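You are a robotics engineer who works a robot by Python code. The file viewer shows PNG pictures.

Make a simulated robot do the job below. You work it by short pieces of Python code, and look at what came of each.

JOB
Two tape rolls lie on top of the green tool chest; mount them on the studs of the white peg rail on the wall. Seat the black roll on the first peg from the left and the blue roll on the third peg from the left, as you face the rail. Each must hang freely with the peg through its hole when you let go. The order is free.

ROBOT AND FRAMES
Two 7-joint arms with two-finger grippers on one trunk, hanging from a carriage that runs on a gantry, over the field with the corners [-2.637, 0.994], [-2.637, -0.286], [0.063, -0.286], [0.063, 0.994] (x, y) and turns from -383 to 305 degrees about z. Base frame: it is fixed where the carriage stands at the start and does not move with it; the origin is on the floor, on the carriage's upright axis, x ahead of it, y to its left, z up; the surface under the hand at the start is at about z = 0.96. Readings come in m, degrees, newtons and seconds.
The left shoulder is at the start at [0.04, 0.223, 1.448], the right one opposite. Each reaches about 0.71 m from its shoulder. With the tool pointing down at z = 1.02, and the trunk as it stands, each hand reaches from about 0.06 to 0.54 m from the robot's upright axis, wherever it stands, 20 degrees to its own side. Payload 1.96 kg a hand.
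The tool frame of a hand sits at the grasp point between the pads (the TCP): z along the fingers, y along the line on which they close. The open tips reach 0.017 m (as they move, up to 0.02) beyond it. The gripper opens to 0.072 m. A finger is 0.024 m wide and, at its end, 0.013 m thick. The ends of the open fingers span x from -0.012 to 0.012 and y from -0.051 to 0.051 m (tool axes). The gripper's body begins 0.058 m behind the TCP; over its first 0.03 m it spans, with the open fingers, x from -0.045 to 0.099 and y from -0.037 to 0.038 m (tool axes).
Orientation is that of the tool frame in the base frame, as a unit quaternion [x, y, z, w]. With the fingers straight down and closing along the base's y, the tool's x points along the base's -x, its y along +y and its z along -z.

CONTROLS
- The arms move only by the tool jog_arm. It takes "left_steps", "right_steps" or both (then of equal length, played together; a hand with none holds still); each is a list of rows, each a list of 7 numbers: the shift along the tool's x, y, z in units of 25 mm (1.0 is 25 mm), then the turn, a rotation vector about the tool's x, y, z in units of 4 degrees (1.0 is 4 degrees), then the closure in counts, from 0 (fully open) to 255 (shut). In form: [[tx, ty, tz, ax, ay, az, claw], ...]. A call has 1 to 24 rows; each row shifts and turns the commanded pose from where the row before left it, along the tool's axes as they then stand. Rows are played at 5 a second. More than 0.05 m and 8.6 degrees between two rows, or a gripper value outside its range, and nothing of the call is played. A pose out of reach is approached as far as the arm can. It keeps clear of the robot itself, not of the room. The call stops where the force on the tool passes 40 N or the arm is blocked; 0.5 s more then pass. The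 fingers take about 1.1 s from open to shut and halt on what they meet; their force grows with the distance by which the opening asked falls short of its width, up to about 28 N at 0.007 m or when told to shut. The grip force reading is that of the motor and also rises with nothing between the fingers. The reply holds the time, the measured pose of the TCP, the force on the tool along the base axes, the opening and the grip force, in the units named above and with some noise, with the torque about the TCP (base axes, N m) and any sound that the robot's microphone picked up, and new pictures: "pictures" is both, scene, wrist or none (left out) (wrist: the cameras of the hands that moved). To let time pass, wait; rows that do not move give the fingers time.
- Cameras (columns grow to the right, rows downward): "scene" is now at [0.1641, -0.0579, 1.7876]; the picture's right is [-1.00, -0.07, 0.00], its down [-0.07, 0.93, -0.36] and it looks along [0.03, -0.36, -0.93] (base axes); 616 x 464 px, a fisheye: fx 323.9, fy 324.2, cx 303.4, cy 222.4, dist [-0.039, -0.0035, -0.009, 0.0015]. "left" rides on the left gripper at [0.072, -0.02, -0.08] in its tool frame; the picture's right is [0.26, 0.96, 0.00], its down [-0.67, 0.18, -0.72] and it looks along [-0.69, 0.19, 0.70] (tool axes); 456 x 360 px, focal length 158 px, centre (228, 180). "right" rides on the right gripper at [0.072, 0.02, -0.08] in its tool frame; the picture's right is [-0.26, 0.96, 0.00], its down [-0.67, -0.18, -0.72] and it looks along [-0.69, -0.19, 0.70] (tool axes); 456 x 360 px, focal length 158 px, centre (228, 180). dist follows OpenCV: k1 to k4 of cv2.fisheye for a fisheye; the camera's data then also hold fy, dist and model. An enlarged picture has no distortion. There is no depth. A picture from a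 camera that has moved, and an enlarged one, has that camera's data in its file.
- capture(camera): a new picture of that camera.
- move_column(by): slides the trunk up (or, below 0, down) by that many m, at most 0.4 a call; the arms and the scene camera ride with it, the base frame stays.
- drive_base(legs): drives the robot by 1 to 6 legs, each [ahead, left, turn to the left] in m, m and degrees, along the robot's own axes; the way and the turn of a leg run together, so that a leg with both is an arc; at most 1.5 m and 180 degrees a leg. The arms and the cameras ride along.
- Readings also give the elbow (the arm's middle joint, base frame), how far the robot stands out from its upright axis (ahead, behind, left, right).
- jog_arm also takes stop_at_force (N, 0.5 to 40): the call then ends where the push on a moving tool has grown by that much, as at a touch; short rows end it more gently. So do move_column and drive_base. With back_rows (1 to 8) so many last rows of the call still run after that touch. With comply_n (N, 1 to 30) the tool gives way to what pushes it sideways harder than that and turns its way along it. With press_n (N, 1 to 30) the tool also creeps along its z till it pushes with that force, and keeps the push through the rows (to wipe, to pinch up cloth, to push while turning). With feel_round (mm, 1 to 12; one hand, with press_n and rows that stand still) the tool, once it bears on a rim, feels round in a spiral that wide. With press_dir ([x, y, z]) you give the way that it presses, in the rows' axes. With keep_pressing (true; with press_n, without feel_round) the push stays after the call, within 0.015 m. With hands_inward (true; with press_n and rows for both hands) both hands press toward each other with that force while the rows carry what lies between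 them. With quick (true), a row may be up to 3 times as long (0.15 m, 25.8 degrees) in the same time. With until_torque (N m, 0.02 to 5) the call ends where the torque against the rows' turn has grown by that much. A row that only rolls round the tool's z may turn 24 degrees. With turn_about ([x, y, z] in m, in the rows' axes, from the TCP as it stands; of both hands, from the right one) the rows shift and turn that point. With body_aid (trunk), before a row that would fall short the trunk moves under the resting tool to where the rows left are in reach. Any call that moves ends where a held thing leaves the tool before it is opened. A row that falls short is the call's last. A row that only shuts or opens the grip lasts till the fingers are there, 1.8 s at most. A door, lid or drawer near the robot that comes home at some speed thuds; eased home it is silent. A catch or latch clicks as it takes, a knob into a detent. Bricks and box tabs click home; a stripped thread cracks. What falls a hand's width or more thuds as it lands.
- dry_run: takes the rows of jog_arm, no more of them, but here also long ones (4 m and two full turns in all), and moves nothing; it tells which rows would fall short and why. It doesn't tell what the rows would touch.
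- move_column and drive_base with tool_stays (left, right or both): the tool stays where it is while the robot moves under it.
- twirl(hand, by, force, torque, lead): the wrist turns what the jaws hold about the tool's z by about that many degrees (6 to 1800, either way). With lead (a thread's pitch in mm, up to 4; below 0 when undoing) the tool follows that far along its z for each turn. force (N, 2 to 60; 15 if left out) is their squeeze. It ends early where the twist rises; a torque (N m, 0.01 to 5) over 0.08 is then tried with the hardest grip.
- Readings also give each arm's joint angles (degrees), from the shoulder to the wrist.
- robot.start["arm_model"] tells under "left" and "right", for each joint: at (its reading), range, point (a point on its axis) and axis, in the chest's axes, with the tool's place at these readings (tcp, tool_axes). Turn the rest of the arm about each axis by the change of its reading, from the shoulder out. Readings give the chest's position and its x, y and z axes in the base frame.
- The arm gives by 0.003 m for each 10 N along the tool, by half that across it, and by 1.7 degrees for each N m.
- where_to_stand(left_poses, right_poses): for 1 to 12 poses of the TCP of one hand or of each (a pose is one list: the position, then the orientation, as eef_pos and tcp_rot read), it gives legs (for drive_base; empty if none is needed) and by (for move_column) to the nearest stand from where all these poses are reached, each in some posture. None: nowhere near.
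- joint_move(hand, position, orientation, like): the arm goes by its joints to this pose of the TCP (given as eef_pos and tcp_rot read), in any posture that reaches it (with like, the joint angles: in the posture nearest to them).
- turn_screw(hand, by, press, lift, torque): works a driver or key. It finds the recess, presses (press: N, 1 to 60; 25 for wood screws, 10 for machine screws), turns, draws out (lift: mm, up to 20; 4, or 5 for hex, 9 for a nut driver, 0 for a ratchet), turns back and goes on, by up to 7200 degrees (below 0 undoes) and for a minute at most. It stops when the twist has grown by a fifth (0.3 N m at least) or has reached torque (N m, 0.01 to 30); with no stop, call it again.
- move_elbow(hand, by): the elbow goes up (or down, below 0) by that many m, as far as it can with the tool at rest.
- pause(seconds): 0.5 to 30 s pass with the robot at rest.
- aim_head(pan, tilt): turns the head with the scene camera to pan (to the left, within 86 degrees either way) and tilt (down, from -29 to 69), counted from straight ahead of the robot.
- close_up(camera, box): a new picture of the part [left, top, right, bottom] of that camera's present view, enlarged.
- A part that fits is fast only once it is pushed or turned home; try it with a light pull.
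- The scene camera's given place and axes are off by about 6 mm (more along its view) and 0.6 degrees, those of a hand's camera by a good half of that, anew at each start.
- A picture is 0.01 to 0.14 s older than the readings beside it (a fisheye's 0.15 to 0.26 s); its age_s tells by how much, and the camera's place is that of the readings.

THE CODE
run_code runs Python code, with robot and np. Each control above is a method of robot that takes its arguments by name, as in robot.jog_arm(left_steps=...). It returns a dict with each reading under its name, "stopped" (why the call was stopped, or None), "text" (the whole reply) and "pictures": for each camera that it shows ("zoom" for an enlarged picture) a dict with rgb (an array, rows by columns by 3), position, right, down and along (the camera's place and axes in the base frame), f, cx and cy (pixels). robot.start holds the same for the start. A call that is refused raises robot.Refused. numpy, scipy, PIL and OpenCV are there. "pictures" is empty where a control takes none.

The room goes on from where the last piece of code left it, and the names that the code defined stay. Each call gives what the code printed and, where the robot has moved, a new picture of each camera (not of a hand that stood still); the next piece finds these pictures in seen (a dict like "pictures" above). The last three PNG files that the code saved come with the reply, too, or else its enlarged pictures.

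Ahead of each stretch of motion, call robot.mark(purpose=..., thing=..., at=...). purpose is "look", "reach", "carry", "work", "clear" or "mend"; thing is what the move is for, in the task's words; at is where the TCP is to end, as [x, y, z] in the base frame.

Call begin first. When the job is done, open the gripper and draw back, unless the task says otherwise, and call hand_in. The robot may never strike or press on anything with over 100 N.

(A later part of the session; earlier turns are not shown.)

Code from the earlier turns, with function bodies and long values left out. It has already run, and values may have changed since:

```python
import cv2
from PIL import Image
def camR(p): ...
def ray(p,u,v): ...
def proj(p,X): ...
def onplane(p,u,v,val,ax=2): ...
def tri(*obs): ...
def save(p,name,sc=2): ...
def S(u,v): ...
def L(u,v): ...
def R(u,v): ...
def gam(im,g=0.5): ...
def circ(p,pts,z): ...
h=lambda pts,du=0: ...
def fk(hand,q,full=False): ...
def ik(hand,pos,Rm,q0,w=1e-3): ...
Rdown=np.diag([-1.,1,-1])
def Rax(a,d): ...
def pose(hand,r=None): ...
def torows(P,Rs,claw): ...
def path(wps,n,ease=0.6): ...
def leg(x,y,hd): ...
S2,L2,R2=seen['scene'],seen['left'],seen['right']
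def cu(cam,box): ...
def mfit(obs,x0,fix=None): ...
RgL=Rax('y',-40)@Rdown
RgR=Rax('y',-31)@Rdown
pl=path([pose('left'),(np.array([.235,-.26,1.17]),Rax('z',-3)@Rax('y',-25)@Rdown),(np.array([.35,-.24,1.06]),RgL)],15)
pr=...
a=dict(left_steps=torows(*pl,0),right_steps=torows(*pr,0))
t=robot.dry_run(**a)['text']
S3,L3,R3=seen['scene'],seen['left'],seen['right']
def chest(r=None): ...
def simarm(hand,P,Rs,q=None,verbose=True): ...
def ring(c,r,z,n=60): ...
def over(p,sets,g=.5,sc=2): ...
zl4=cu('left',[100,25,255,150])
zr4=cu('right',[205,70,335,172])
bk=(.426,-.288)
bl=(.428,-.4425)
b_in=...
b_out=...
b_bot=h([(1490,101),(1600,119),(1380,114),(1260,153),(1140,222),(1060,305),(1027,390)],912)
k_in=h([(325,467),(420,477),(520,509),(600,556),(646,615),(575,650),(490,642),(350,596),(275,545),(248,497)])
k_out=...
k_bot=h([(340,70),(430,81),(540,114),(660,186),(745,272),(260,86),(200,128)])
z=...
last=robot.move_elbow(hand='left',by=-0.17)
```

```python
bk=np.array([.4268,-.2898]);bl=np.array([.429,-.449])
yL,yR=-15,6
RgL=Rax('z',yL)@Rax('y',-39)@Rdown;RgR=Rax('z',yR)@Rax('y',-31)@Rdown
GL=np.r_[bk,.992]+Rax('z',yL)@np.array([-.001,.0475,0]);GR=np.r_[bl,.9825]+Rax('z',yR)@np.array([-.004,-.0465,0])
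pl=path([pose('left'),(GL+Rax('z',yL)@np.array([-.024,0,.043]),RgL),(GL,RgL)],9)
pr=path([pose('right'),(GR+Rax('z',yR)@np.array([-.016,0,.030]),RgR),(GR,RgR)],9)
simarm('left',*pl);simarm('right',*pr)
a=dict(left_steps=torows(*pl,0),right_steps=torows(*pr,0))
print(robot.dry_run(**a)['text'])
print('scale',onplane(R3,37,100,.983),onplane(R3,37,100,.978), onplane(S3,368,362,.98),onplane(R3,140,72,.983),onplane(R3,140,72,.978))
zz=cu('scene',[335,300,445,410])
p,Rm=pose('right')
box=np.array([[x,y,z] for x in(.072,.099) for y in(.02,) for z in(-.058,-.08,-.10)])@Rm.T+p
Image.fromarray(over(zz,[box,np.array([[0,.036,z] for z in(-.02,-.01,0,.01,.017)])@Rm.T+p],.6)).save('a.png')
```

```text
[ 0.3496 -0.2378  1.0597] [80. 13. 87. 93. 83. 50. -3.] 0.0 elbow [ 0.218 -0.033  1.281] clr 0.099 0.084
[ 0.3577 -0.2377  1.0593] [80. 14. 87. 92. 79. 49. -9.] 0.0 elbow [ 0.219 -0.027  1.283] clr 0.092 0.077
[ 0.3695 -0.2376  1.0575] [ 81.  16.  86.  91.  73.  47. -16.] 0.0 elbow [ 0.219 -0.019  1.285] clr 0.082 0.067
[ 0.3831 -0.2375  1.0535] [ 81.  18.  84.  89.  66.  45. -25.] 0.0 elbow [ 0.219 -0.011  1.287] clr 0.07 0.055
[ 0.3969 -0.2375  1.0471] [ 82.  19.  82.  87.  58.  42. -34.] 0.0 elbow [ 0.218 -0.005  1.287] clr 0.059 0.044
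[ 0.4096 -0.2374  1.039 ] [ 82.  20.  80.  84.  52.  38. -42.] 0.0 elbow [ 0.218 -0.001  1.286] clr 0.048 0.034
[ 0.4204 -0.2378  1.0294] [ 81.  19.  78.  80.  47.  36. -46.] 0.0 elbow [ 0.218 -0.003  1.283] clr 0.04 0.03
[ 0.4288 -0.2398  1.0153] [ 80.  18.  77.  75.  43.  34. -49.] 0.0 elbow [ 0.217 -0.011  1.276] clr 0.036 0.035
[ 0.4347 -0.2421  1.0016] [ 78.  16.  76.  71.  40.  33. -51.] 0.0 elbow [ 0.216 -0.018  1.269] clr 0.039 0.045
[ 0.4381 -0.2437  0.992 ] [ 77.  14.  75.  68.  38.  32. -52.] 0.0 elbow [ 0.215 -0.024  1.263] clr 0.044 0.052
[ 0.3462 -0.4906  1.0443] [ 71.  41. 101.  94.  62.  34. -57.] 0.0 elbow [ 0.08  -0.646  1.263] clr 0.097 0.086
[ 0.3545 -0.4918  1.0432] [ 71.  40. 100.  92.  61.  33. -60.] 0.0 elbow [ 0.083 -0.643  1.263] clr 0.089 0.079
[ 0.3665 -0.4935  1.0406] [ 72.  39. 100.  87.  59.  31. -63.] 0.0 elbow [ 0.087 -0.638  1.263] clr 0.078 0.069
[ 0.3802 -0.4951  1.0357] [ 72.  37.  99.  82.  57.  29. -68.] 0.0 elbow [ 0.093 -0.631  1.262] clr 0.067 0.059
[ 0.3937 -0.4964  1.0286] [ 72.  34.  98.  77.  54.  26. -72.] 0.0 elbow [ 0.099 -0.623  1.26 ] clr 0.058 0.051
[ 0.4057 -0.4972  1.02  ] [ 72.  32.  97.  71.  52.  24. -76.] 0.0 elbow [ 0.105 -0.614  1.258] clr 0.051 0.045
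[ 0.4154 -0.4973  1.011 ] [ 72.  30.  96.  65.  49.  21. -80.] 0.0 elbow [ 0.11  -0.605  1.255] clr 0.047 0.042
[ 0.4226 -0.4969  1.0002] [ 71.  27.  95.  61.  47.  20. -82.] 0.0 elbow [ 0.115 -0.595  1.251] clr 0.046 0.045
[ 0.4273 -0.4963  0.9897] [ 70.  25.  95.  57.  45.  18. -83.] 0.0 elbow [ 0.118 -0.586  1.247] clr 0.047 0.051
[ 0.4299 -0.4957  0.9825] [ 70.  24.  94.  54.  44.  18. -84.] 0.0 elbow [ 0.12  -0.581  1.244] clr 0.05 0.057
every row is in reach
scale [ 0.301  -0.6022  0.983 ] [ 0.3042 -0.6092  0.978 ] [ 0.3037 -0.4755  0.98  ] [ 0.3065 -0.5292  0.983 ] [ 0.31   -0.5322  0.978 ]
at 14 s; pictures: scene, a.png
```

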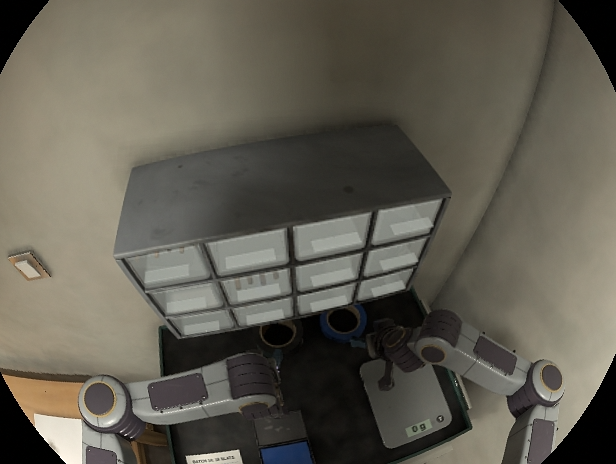

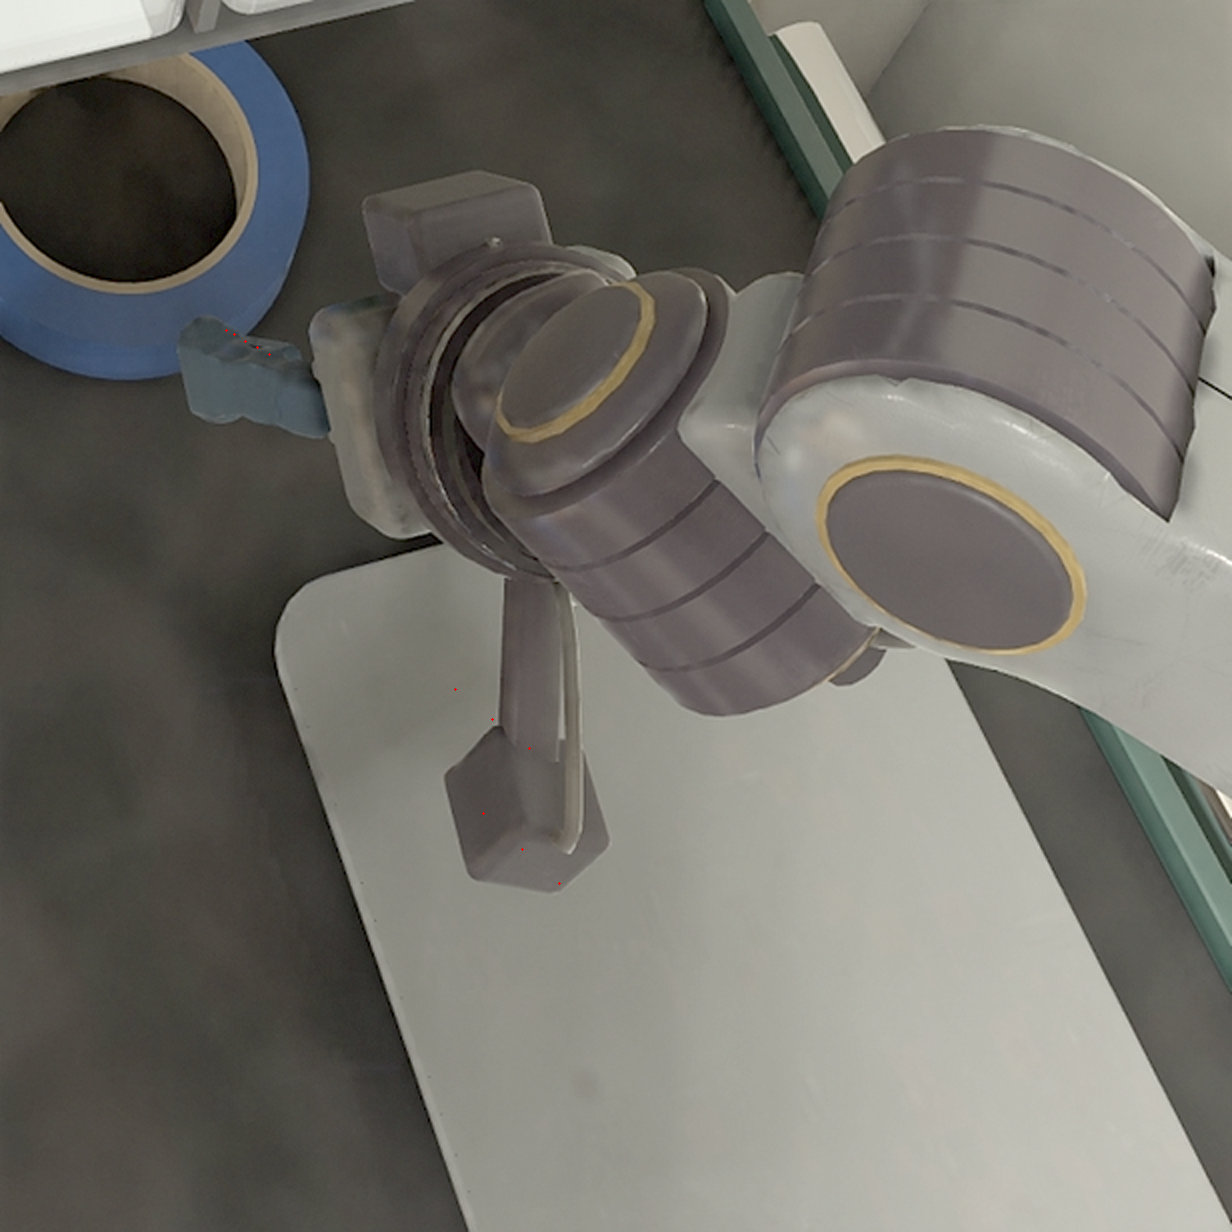

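```python
print('back bottom edge',onplane(L3,5,264,.51,0),onplane(L3,100,271,.51,0),onplane(R3,420,319,.51,0))
print('corners',tri(S(405,595),L(527,332),(S3,177,337.5)),tri(S(469,238),R(540,318),(S3,409,289),(L2,120,187),(R2,344,162),(S2,112,226)))
def hull(hand,q):
    c,C=chest();p,Rm,pts,axs=fk(hand,q,True)
    def cyl(o,a,r,l):
        u=np.cross(a,[.3,.5,.8]);u/=np.linalg.norm(u);v=np.cross(a,u);th=np.linspace(0,2*np.pi,16,endpoint=False)
        return np.vstack([o+a*t+r*(np.outer(np.cos(th),u)+np.outer(np.sin(th),v)) for t in np.linspace(-l,l,7)])
    f=pts[4]-pts[3];lf=np.linalg.norm(f)
    X=np.vstack([cyl(pts[5],axs[5],.033,.05),cyl(pts[4],axs[4],.036,.055),cyl((pts[3]+pts[4])/2,f/lf,.055,lf/2),np.array([[-.055,y,z] for y in(-.02,.02) for z in(-.08,-.12)])@Rm.T+p])
    return X@C.T+c
def sd(X,x0,z0):
    a=x0-X[:,0];b=z0-X[:,2];return np.where((a<0)&(b<0),np.maximum(a,b),np.hypot(np.maximum(a,0),np.maximum(b,0))).min()
def clr(hand,P,Rs,off=np.zeros(3)):
    c,C=chest();q=np.array(last[hand+'_joint angles']);m=1;em=0
    for t in np.linspace(0,1,5): q,e=ik(hand,C.T@(P[0]-c-off*t),C.T@Rs[0],q)
    for p,Rm in zip(P,Rs):
        q,e=ik(hand,C.T@(p-c-off),C.T@Rm,q);X=hull(hand,q)+off;em=max(e,em)
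        m=min(m,sd(X,.35,1.22),sd(X,.335,1.24))
    return round(m,3),round(em,3),q.round(0)
def planL(y,t,n=7):
    Rg=Rax('z',y)@Rax('y',-t)@Rdown;G=np.r_[bk,.993]+Rax('z',y)@np.array([.002,.0455,0])
    return path([pose('left'),(G+Rax('z',y)@np.array([-.035,0,.041]),Rg),(G,Rg)],n)
def planR(y,t,n=7):
    Rg=Rax('z',y)@Rax('y',-t)@Rdown;G=np.r_[bl,.9825]+Rax('z',y)@np.array([-.002,-.0455,0])
    return path([pose('right'),(G+Rax('z',y)@np.array([-.028,0,.029]),Rg),(G,Rg)],n)
for dz in(0,-.08,-.14,-.2):
    o=np.array([0,0,dz])
    for y,t in((0,40),(-8,40),(0,45),(-8,45)): print(dz,'L',y,t,clr('left',*planL(y,t),o))
    for y,t in((0,31),(8,31),(-8,31)): print(dz,'   R',y,t,clr('right',*planR(y,t),o))
```

```text
back bottom edge [ 0.51   -0.4821  1.2155] [ 0.51   -0.3699  1.2162] [ 0.51   -0.3161  1.2225]
corners (array([ 0.3495, -0.1228,  1.218 ]), [0.0053, 0.0038, 0.0034]) (array([ 0.3498, -0.5182,  1.2239]), [0.0047, 0.0048, 0.0046, 0.0037, 0.0006, 0.0091])
0 L 0 40 (np.float64(-0.015), np.float64(0.0), array([ 77.,   8.,  76.,  64.,  50.,  40., -33.]))
0 L -8 40 (np.float64(-0.016), np.float64(0.0), array([ 78.,  11.,  74.,  67.,  43.,  36., -43.]))
0 L 0 45 (np.float64(-0.005), np.float64(0.0), array([ 78.,   8.,  71.,  68.,  46.,  45., -30.]))
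0 L -8 45 (np.float64(-0.005), np.float64(0.0), array([ 79.,  12.,  69.,  71.,  37.,  41., -41.]))
0    R 0 31 (np.float64(0.006), np.float64(0.0), array([ 70.,  24.,  95.,  56.,  45.,  23., -78.]))
0    R 8 31 (np.float64(0.004), np.float64(0.0), array([ 70.,  23.,  94.,  52.,  44.,  15., -87.]))
0    R -8 31 (np.float64(0.004), np.float64(0.0), array([ 69.,  23.,  95.,  58.,  47.,  29., -69.]))
-0.08 L 0 40 (np.float64(-0.009), np.float64(0.0), array([ 94.,   7.,  69.,  74.,  61.,  30., -16.]))
-0.08 L -8 40 (np.float64(-0.012), np.float64(0.0), array([ 94.,  12.,  69.,  77.,  53.,  28., -27.]))
-0.08 L 0 45 (np.float64(0.002), np.float64(0.0), array([ 94.,   7.,  66.,  78.,  59.,  36., -13.]))
-0.08 L -8 45 (np.float64(-0.003), np.float64(0.0), array([ 94.,  12.,  66.,  81.,  50.,  34., -25.]))
-0.08    R 0 31 (np.float64(-0.002), np.float64(0.0), array([ 78.,  27.,  99.,  65.,  59.,  24., -70.]))
-0.08    R 8 31 (np.float64(-0.002), np.float64(0.0), array([ 78.,  27.,  98.,  62.,  57.,  18., -80.]))
-0.08    R -8 31 (np.float64(-0.004), np.float64(0.0), array([ 78.,  26.,  99.,  67.,  62.,  29., -60.]))
-0.14 L 0 40 (np.float64(-0.001), np.float64(0.0), array([104.,   7.,  68.,  79.,  65.,  22., -11.]))
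-0.14 L -8 40 (np.float64(-0.006), np.float64(0.0), array([104.,  12.,  68.,  81.,  59.,  21., -22.]))
-0.14 L 0 45 (np.float64(0.01), np.float64(0.0), array([104.,   7.,  66.,  82.,  64.,  28.,  -8.]))
-0.14 L -8 45 (np.float64(0.003), np.float64(0.0), array([103.,  13.,  67.,  85.,  57.,  28., -20.]))
-0.14    R 0 31 (np.float64(-0.006), np.float64(0.0), array([ 88.,  28.,  95.,  68.,  66.,  19., -63.]))
-0.14    R 8 31 (np.float64(-0.007), np.float64(0.0), array([ 88.,  28.,  95.,  65.,  63.,  14., -74.]))
-0.14    R -8 31 (np.float64(-0.007), np.float64(0.0), array([ 88.,  27.,  95.,  70.,  69.,  23., -52.]))
-0.2 L 0 40 (np.float64(0.01), np.float64(0.0), array([113.,   7.,  68.,  79.,  69.,  13., -10.]))
-0.2 L -8 40 (np.float64(0.003), np.float64(0.0), array([113.,  11.,  69.,  82.,  63.,  13., -20.]))
-0.2 L 0 45 (np.float64(0.022), np.float64(0.0), array([113.,   7.,  67.,  84.,  68.,  20.,  -6.]))
-0.2 L -8 45 (np.float64(0.015), np.float64(0.0), array([112.,  13.,  68.,  86.,  61.,  20., -17.]))
-0.2    R 0 31 (np.float64(-0.006), np.float64(0.0), array([101.,  27.,  86.,  69.,  69.,   9., -57.]))
-0.2    R 8 31 (np.float64(-0.007), np.float64(0.0), array([101.,  27.,  86.,  66.,  66.,   4., -67.]))
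-0.2    R -8 31 (np.float64(-0.005), np.float64(0.0), array([102.,  25.,  86.,  71.,  72.,  12., -46.]))
at 14 s; pictures: none, as the robot has not moved
```

```python
def plan(hand,y,t,side,n=5):
    Rg=Rax('z',y)@Rax('y',-t)@Rdown
    if hand=='left': G=np.r_[bk,.996]+Rax('z',y)@np.array([.002,side*.0455,0]);w=[-.035,0,.038]
    else: G=np.r_[bl,.9825]+Rax('z',y)@np.array([-.001,side*.0455,0]);w=[-.028,0,.029]
    return path([pose(hand),(G+Rax('z',y)@np.array(w),Rg),(G,Rg)],n)
for dz in(0,-.12,-.2,-.25):
    o=np.array([0,0,dz])
    for y,t,sd_ in((0,48,1),(8,48,1),(0,51,1),(-15,48,-1)): print(dz,'L',y,t,sd_,*clr('left',*plan('left',y,t,sd_),o))
    for y,t,sd_ in((0,40,1),(0,45,1),(15,45,1),(0,35,-1)): print(dz,'   R',y,t,sd_,*clr('right',*plan('right',y,t,sd_),o))
za=cu('scene',[190,310,310,430])
c,C=chest();X=hull('left',np.array(last['left_joint angles']));X2=hull('right',np.array(last['right_joint angles']))
Image.fromarray(over(za,[X[:224]],.6)).save('a.png');Image.fromarray(over(zz,[X2[:224],X2[-4:]],.6)).save('b.png')
```

```text
0 L 0 48 1 0.002 0.0 [ 79.   8.  68.  70.  44.  47. -28.]
0 L 8 48 1 0.001 0.0 [ 77.   3.  71.  64.  54.  50. -18.]
0 L 0 51 1 0.009 0.0 [ 79.   7.  65.  71.  42.  50. -26.]
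0 L -15 48 -1 0.015 0.0 [ 78.  -3.  65.  60.  34.  38. -40.]
0    R 0 40 1 0.014 0.0 [ 68.  17.  89.  64.  35.  35. -71.]
0    R 0 45 1 0.022 0.0 [ 67.  19.  86.  68.  26.  38. -72.]
0    R 15 45 1 0.027 0.0 [ 65.  26.  89.  73.  23.  27. -88.]
0    R 0 35 -1 0.014 0.0 [ 68.  26.  94.  61.  40.  25. -78.]
-0.12 L 0 48 1 0.015 0.0 [101.   7.  65.  83.  63.  34.  -7.]
-0.12 L 8 48 1 0.02 0.0 [101.   1.  64.  78.  70.  32.   4.]
-0.12 L 0 51 1 0.024 0.0 [101.   7.  64.  84.  62.  37.  -5.]
-0.12 L -15 48 -1 0.024 0.0 [100.  -2.  65.  75.  52.  29. -21.]
-0.12    R 0 40 1 0.005 0.0 [ 82.  20.  95.  76.  59.  35. -55.]
-0.12    R 0 45 1 0.018 0.0 [ 81.  23.  94.  81.  52.  40. -56.]
-0.12    R 15 45 1 0.029 0.0 [ 77.  31.  98.  87.  47.  31. -75.]
-0.12    R 0 35 -1 0.005 0.0 [ 82.  31.  99.  73.  61.  26. -66.]
-0.2 L 0 48 1 0.03 0.0 [114.   7.  66.  86.  68.  23.  -4.]
-0.2 L 8 48 1 0.039 0.0 [114.   1.  65.  81.  74.  20.   5.]
-0.2 L 0 51 1 0.038 0.0 [114.   7.  65.  88.  67.  27.  -2.]
-0.2 L -15 48 -1 0.04 0.0 [112.  -2.  67.  77.  58.  19. -17.]
-0.2    R 0 40 1 0.01 0.0 [100.  19.  86.  78.  65.  22. -42.]
-0.2    R 0 45 1 0.025 0.0 [ 99.  22.  85.  84.  61.  28. -41.]
-0.2    R 15 45 1 0.034 0.0 [ 96.  30.  89.  90.  54.  21. -59.]
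-0.2    R 0 35 -1 0.006 0.0 [100.  30.  87.  74.  65.  13. -55.]
-0.25 L 0 48 1 0.041 0.0 [121.   7.  67.  85.  69.  15.  -5.]
-0.25 L 8 48 1 0.048 0.0 [122.   1.  65.  81.  75.  13.   3.]
-0.25 L 0 51 1 0.048 0.0 [121.   7.  66.  87.  69.  19.  -3.]
-0.25 L -15 48 -1 0.048 0.0 [119.  -2.  68.  76.  60.  12. -17.]
-0.25    R 0 40 1 0.016 0.0 [110.  17.  81.  77.  67.  13. -39.]
-0.25    R 0 45 1 0.031 0.0 [109.  20.  81.  83.  64.  19. -37.]
-0.25    R 15 45 1 0.034 0.0 [106.  29.  84.  89.  57.  13. -54.]
-0.25    R 0 35 -1 0.007 0.0 [110.  28.  81.  73.  67.   4. -52.]
at 14 s; pictures: a.png, b.png
```

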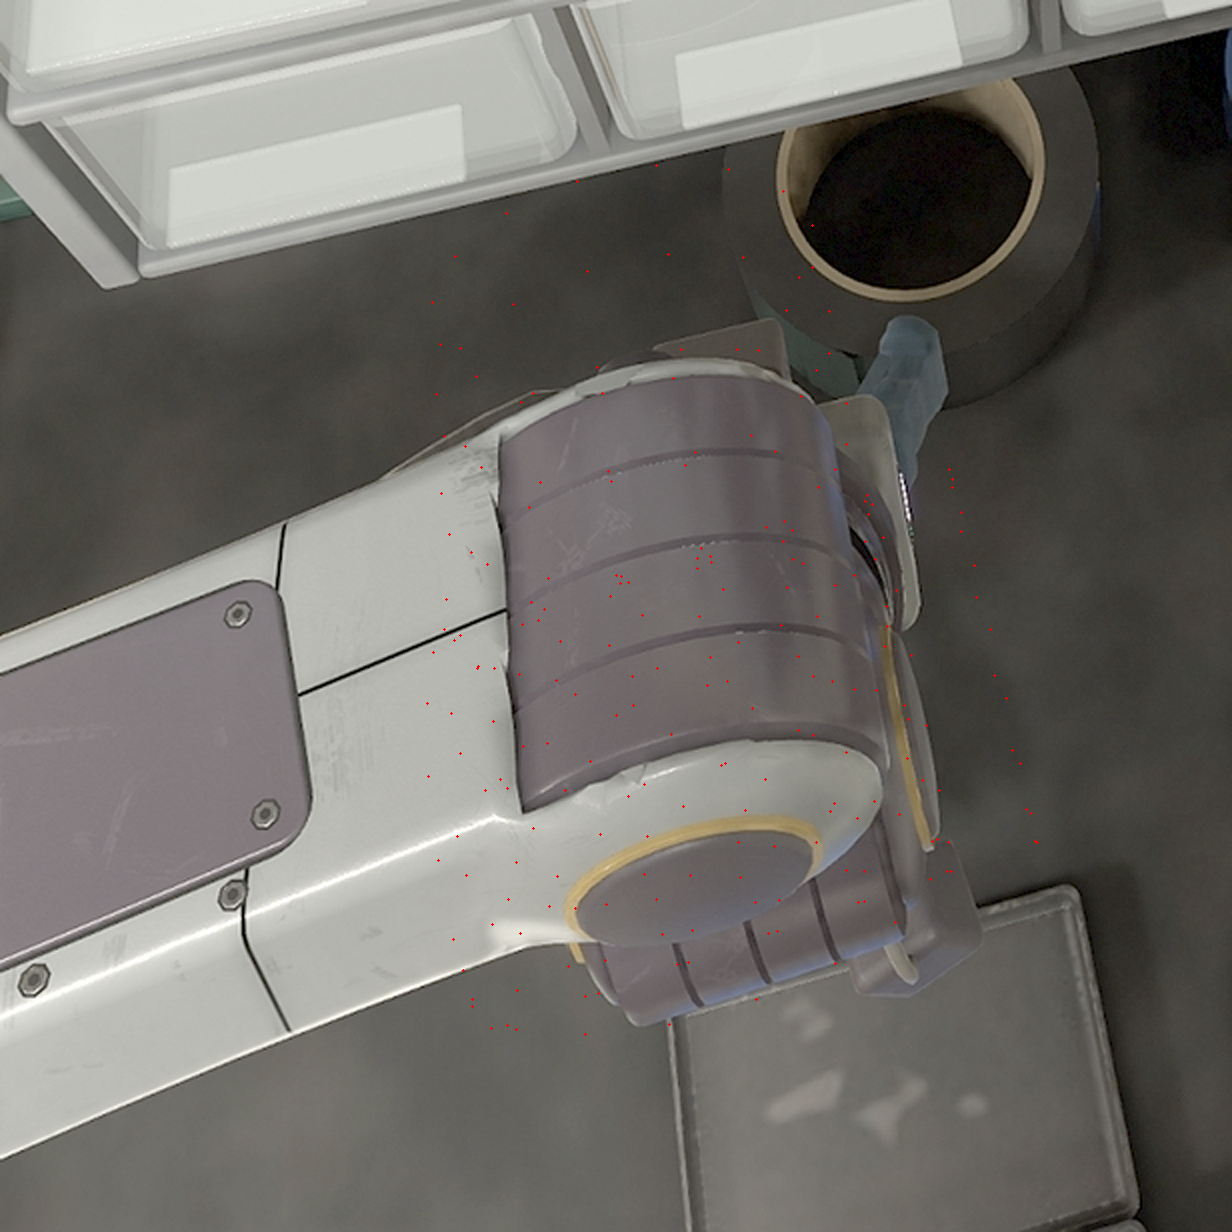

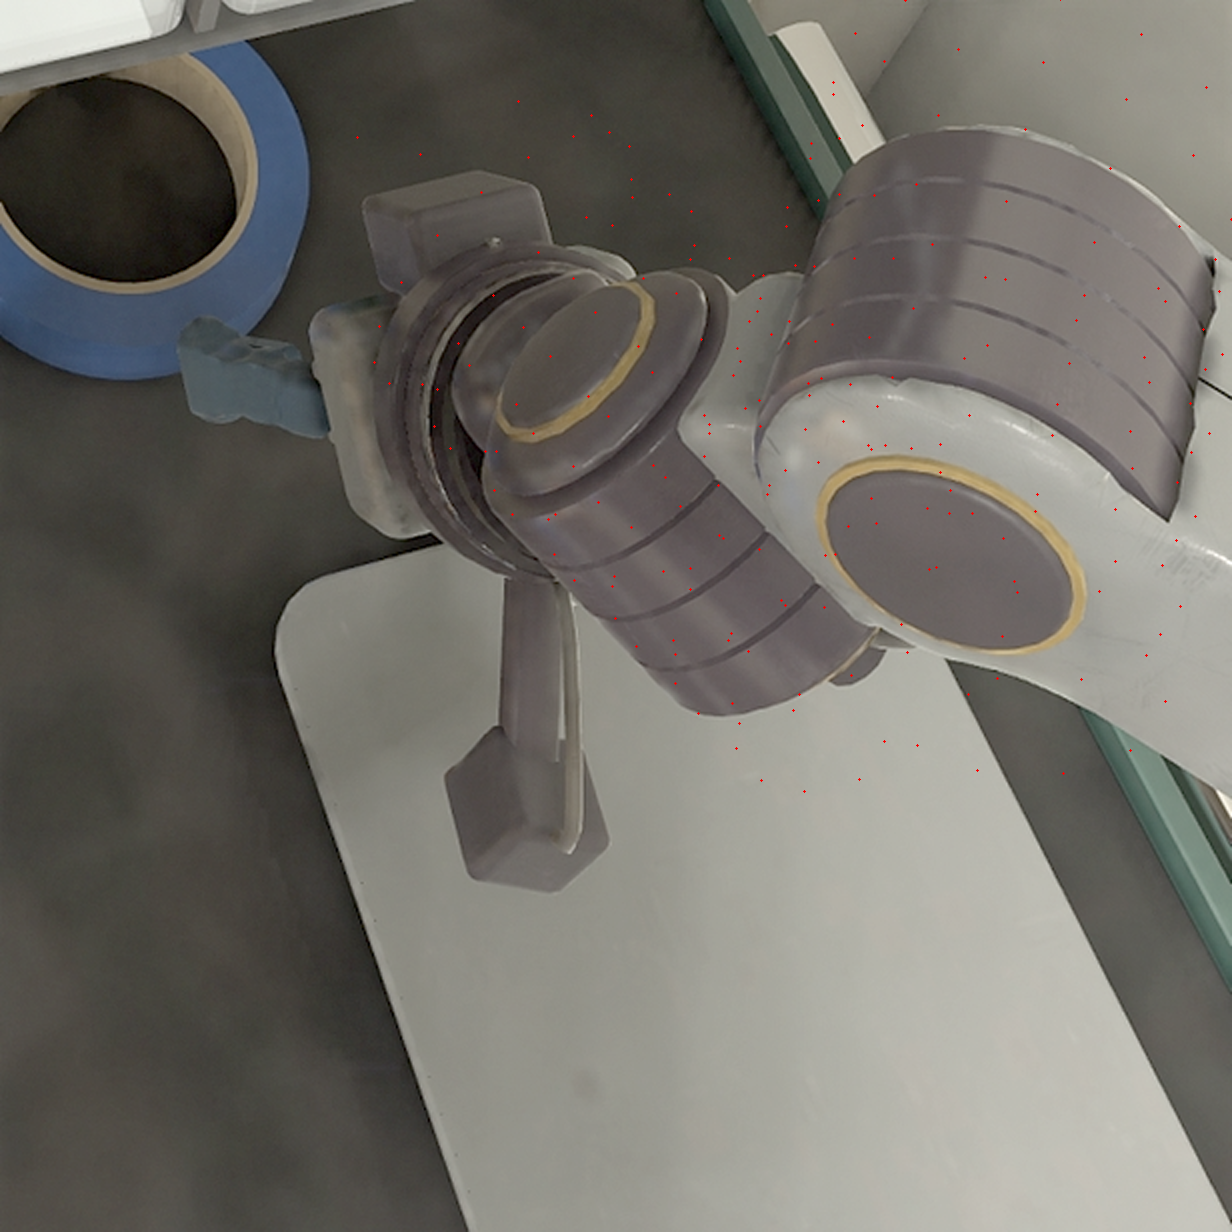

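```python
def hull(hand,q):
    c,C=chest();p,Rm,pts,axs=fk(hand,q,True)
    def cyl(o,a,r,l):
        u=np.cross(a,[.3,.5,.8]);u/=np.linalg.norm(u);v=np.cross(a,u);th=np.linspace(0,2*np.pi,16,endpoint=False)
        return np.vstack([o+a*t+r*(np.outer(np.cos(th),u)+np.outer(np.sin(th),v)) for t in np.linspace(-l,l,7)])
    f=np.cross(axs[4],axs[3]);f*=np.sign(f@(pts[4]-pts[3]));out=(pts[4]-f*.204)-pts[3];out/=np.linalg.norm(out)
    X=np.vstack([cyl(pts[5],axs[5],.025,.038),cyl(pts[4],axs[4],.027,.034),cyl(pts[4]-f*.1,f,.04,.1),cyl(pts[4]-f*.11+out*.04,f,.012,.09),cyl(pts[3],axs[3],.045,.05),np.array([[-.05,y,z] for y in(-.015,.015) for z in(-.07,-.11)])@Rm.T+p])
    return X@C.T+c
for y,t in((0,42),(0,45),(0,48),(-6,45),(-6,48)): print('L',y,t,*clr('left',*plan('left',y,t,1,8)))
for y,t in((0,31),(0,33),(6,33)): print('R',y,t,*clr('right',*plan('right',y,t,-1,8)))
S4=robot.capture(camera='scene')['pictures']['scene']
Image.fromarray(over(S4,[hull('left',np.array(last['left_joint angles'])),hull('right',np.array(last['right_joint angles']))],.6,3)[800:]).save('a.png')
```

```text
L 0 42 0.004 0.0 [ 77.   8.  75.  66.  49.  42. -32.]
L 0 45 0.013 0.0 [ 78.   8.  72.  68.  46.  45. -30.]
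L 0 48 0.021 0.0 [ 78.   8.  69.  70.  44.  47. -29.]
L -6 45 0.012 0.0 [ 79.  11.  70.  71.  40.  42. -38.]
L -6 48 0.019 0.0 [ 79.  11.  67.  72.  36.  44. -37.]
R 0 31 0.017 0.0 [ 70.  23.  95.  55.  45.  22. -78.]
R 0 33 0.024 0.0 [ 69.  25.  94.  58.  42.  24. -78.]
R 6 33 0.023 0.0 [ 69.  25.  94.  55.  41.  18. -85.]
at 14 s; pictures: a.png
```

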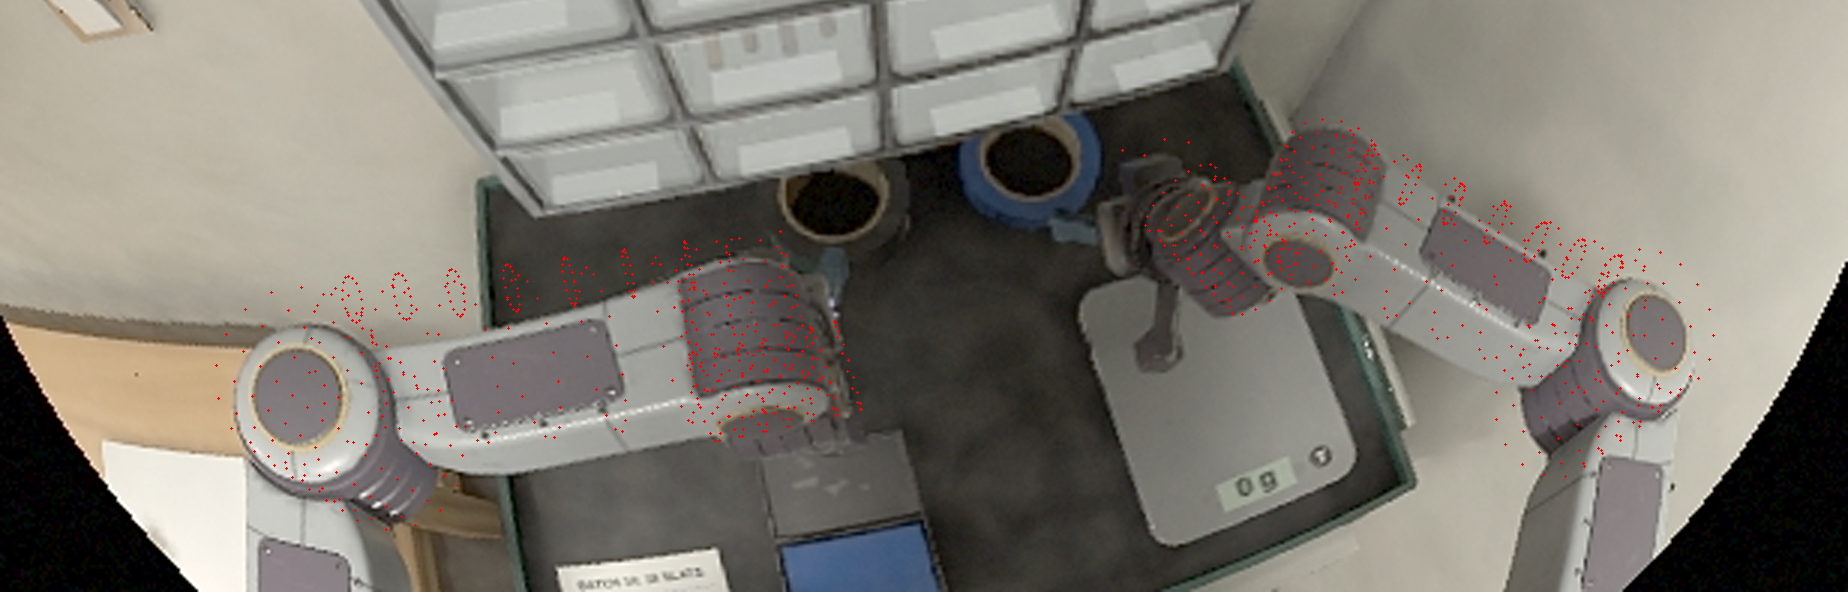

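```python
RgL=Rax('y',-47)@Rdown;RgR=Rax('y',-33)@Rdown
GL=np.r_[bk,.995]+[.004,.044,0];GR=np.r_[bl,.9835]+[-.001,-.0455,0]
pl=path([pose('left'),(GL+[-.037,0,.042],RgL),(GL,RgL)],10)
pr=path([pose('right'),(GR+[-.028,0,.032],RgR),(GR,RgR)],10)
print(clr('left',*pl),clr('right',*pr))
a=dict(left_steps=torows(*pl,0),right_steps=torows(*pr,0))
t=robot.dry_run(**a)['text'];print(t)
if t.startswith('every'):
    robot.mark(purpose='reach',thing='black roll and blue roll',at=GL.tolist())
    last=robot.jog_arm(**a);print(last['text'])
    for hnd in('left','right'):
        X=hull(hnd,np.array(last[hnd+'_joint angles']));print(sd(X,.35,1.22),sd(X,.335,1.24))
```

```text
(np.float64(0.017), np.float64(0.0), array([ 78.,   8.,  70.,  68.,  44.,  46., -30.])) (np.float64(0.021), np.float64(0.0), array([ 69.,  25.,  95.,  58.,  43.,  24., -78.]))
every row is in reach
clock: 16.2
left_eef_pos: [0.4303, -0.2478, 0.9957]
left_tcp_rot: [-0.001, 0.916, -0.001, 0.4]
left_ft_force: [-0.7, 0.0, 0.7]
left_ft_torque: [0.02, 0.02, 0.03]
left_gripper_width: 0.0721
left_gripper_force: 0.1
left_joint angles: [78.9, 6.8, 68.5, 67.6, 44.4, 45.5, -28.2]
left_elbow: [0.2152, -0.0605, 1.2661]
right_eef_pos: [0.4268, -0.4944, 0.9823]
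right_tcp_rot: [-0.002, 0.959, -0.003, 0.284]
right_ft_force: [-0.1, -1.1, 0.1]
right_ft_torque: [-0.02, 0.01, 0.05]
right_gripper_width: 0.072
right_gripper_force: 0.2
right_joint angles: [68.6, 24.9, 95.1, 58.4, 42.8, 24.5, -78.6]
right_elbow: [0.1148, -0.5833, 1.2385]
left joints allow a turn about the tool's z of: [190.0, -350.0]
right joints allow a turn about the tool's z of: [290.0, -200.0]
trunk travel left (down, up): [-0.651, 0.189]
robot x, y, heading: [-0.1113, -0.2399, -7.8]
stands out: [0.594, 0.094, 0.299, 0.372]
chest position: [-0.1113, -0.2423, 1.3269]
chest axes: [[0.9902, -0.1397, 0.0], [0.1397, 0.9902, 0.0], [0.0, 0.0, 1.0]]
head pan, tilt: [-5.1, 48.0]
0.02359449082309328 0.02312628189251478
0.02859756266571563 0.026949076035357393
at 16 s; pictures: scene, right, left
```

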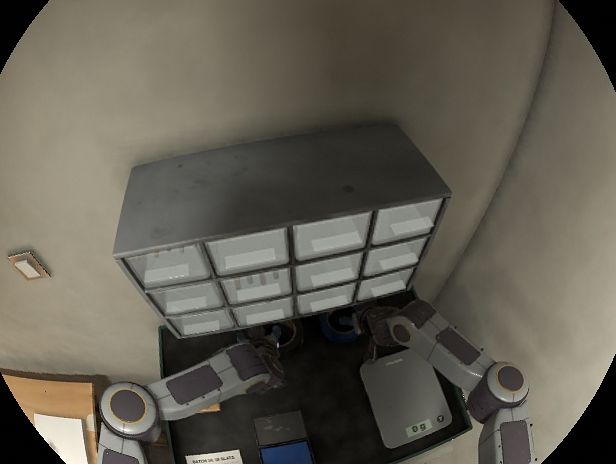

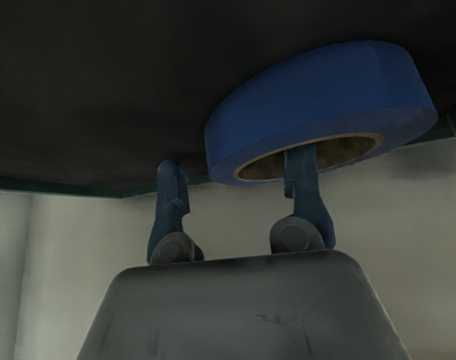

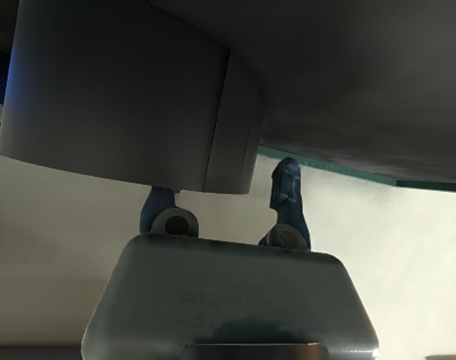

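```python
L5,R5=seen['left'],seen['right']
robot.mark(purpose='reach',thing='black roll and blue roll',at=GL.tolist())
last=robot.jog_arm(left_steps=[[0,0,0,0,0,0,255]],right_steps=[[0,0,0,0,0,0,255]]);print(last['text'])
```

```text
clock: 17.8
left_eef_pos: [0.4304, -0.2474, 0.9953]
left_tcp_rot: [0.0, 0.917, -0.001, 0.399]
left_ft_force: [0.5, -0.1, -0.3]
left_mean force: [0.11, 0.11, -0.11]
left_ft_torque: [0.12, 0.02, -0.02]
left_gripper_width: 0.0181
left_gripper_force: 28.0
left_joint angles: [78.8, 6.7, 68.5, 67.4, 44.5, 45.4, -28.3]
left_elbow: [0.2125, -0.055, 1.2652]
right_eef_pos: [0.4268, -0.4942, 0.982]
right_tcp_rot: [-0.001, 0.959, -0.003, 0.284]
right_ft_force: [-0.1, -0.1, -0.4]
right_mean force: [0.04, -0.21, 0.28]
right_ft_torque: [0.01, 0.0, -0.03]
right_gripper_width: 0.0176
right_gripper_force: 27.7
right_joint angles: [68.6, 24.9, 95.0, 58.4, 42.7, 24.5, -78.6]
right_elbow: [0.1156, -0.5836, 1.2396]
left joints allow a turn about the tool's z of: [190.0, -350.0]
right joints allow a turn about the tool's z of: [290.0, -200.0]
trunk travel left (down, up): [-0.651, 0.189]
robot x, y, heading: [-0.1113, -0.2399, -7.8]
stands out: [0.592, 0.094, 0.299, 0.372]
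chest position: [-0.1113, -0.2423, 1.3269]
chest axes: [[0.9902, -0.1397, 0.0], [0.1397, 0.9902, 0.0], [0.0, 0.0, 1.0]]
head pan, tilt: [-5.1, 48.0]
at 18 s; pictures: scene, right, left
```

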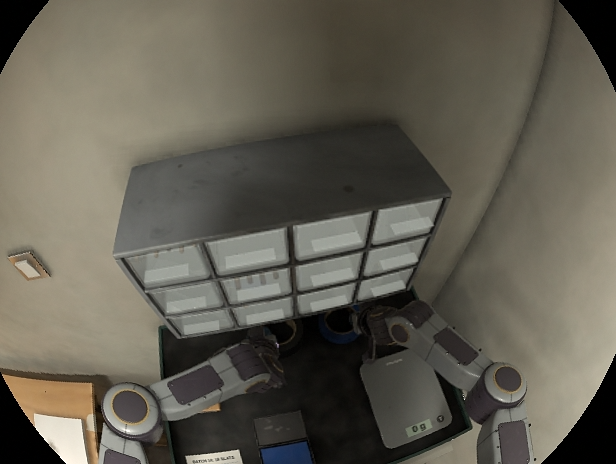

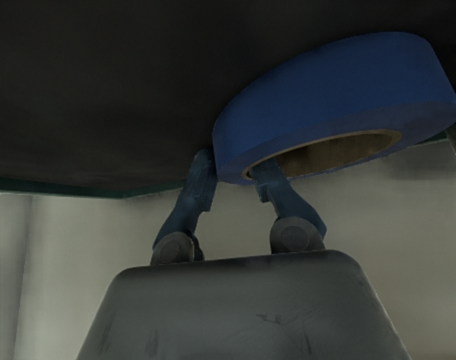

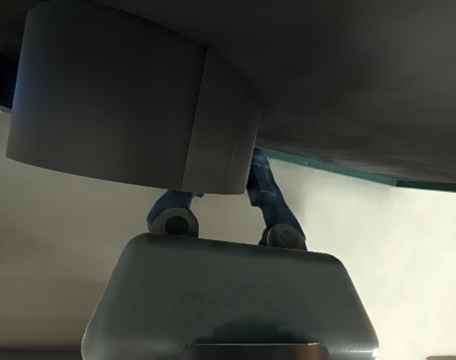

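```python
L6,R6=seen['left'],seen['right'];g6=last
pL,RL=pose('left');pR,RR=pose('right')
pl=path([(pL,RL),(pL+[-.008,0,.018],RL),(pL+[-.04,0,.052],RL),(pL+[-.095,0.005,.095],Rax('z',-8)@Rax('y',-6)@RL)],11,.8)
pr=path([(pR,RR),(pR+[-.008,0,.018],RR),(pR+[-.038,0,.053],RR),(pR+[-.095,0,.10],Rax('y',-6)@RR)],11,.8)
print(clr('left',*pl),clr('right',*pr))
a=dict(left_steps=torows(*pl,255),right_steps=torows(*pr,255))
t=robot.dry_run(**a)['text'];print(t)
if t.startswith('every') and min(clr('left',*pl)[0],clr('right',*pr)[0])>.008:
    robot.mark(purpose='carry',thing='black roll and blue roll',at=pl[0][-1].tolist())
    last=robot.jog_arm(**a);print(last['text'])
```

```text
(np.float64(0.014), np.float64(0.0), array([ 86.,  14.,  79., 107.,  83.,  60.,   5.])) (np.float64(0.016), np.float64(0.0), array([ 72.,  48., 102., 108.,  61.,  40., -54.]))
every row is in reach
clock: 20.5
left_eef_pos: [0.3367, -0.2429, 1.0909]
left_tcp_rot: [0.063, 0.892, -0.032, 0.446]
left_ft_force: [0.6, -0.2, 0.0]
left_ft_torque: [0.06, 0.0, 0.05]
left_gripper_width: 0.0
left_gripper_force: 25.7
left_joint angles: [88.6, 13.0, 75.3, 106.8, 80.8, 58.6, 6.0]
left_elbow: [0.2238, -0.029, 1.3151]
right_eef_pos: [0.331, -0.4944, 1.0828]
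right_tcp_rot: [-0.003, 0.943, -0.004, 0.332]
right_ft_force: [0.2, 0.3, -1.3]
right_ft_torque: [0.0, 0.0, 0.0]
right_gripper_width: 0.0176
right_gripper_force: 28.0
right_joint angles: [71.4, 47.7, 103.3, 107.3, 62.1, 39.6, -54.0]
right_elbow: [0.0589, -0.6688, 1.2717]
left joints allow a turn about the tool's z of: [210.0, -170.0]
right joints allow a turn about the tool's z of: [240.0, -130.0]
trunk travel left (down, up): [-0.651, 0.189]
robot x, y, heading: [-0.1113, -0.2399, -7.8]
stands out: [0.499, 0.094, 0.311, 0.464]
chest position: [-0.1112, -0.2417, 1.3287]
chest axes: [[0.9902, -0.1397, 0.0], [0.1397, 0.9902, 0.0], [0.0, 0.0, 1.0]]
head pan, tilt: [-5.1, 48.0]
stopped in row 11 (left hand): the held thing left the tool; the commanded pose is now the measured one
at 21 s; pictures: scene, right, left
```

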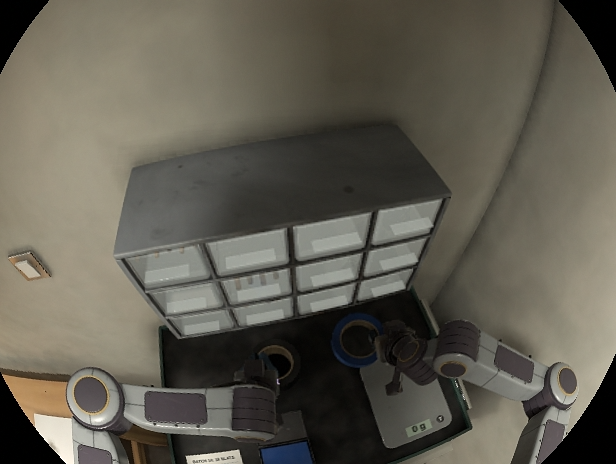

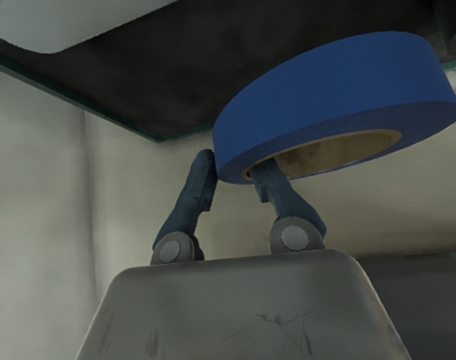

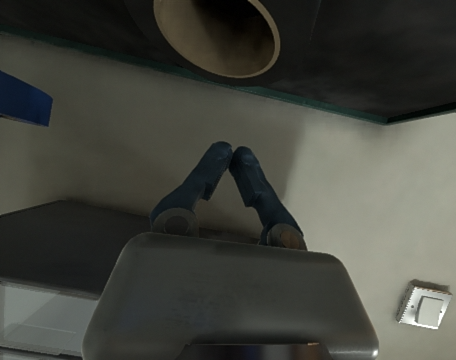

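```python
S7,L7,R7=seen['scene'],seen['left'],seen['right']
za=cu('scene',[235,325,320,410]);zw=cu('scene',[150,290,480,464])
zf=cu('left',[145,125,310,255]);zg=cu('right',[150,115,330,257]);zk=cu('left',[120,0,330,166])
Image.fromarray(np.hstack([gam(za['rgb'],.45)])).resize((924,924)).save('a.png')
save(np.vstack([np.hstack([gam(zf['rgb'],.45)[:355,:450],gam(zg['rgb'],.45)[:355,:450]]),np.hstack([gam(zk['rgb'],.45)[:355,:450],gam(L6['rgb'],.45)[:355,:450]])]),'b.png',2)
save(gam(zw['rgb'],.6),'c.png',2)
```

```text
at 21 s; pictures: a.png, b.png, c.png
```

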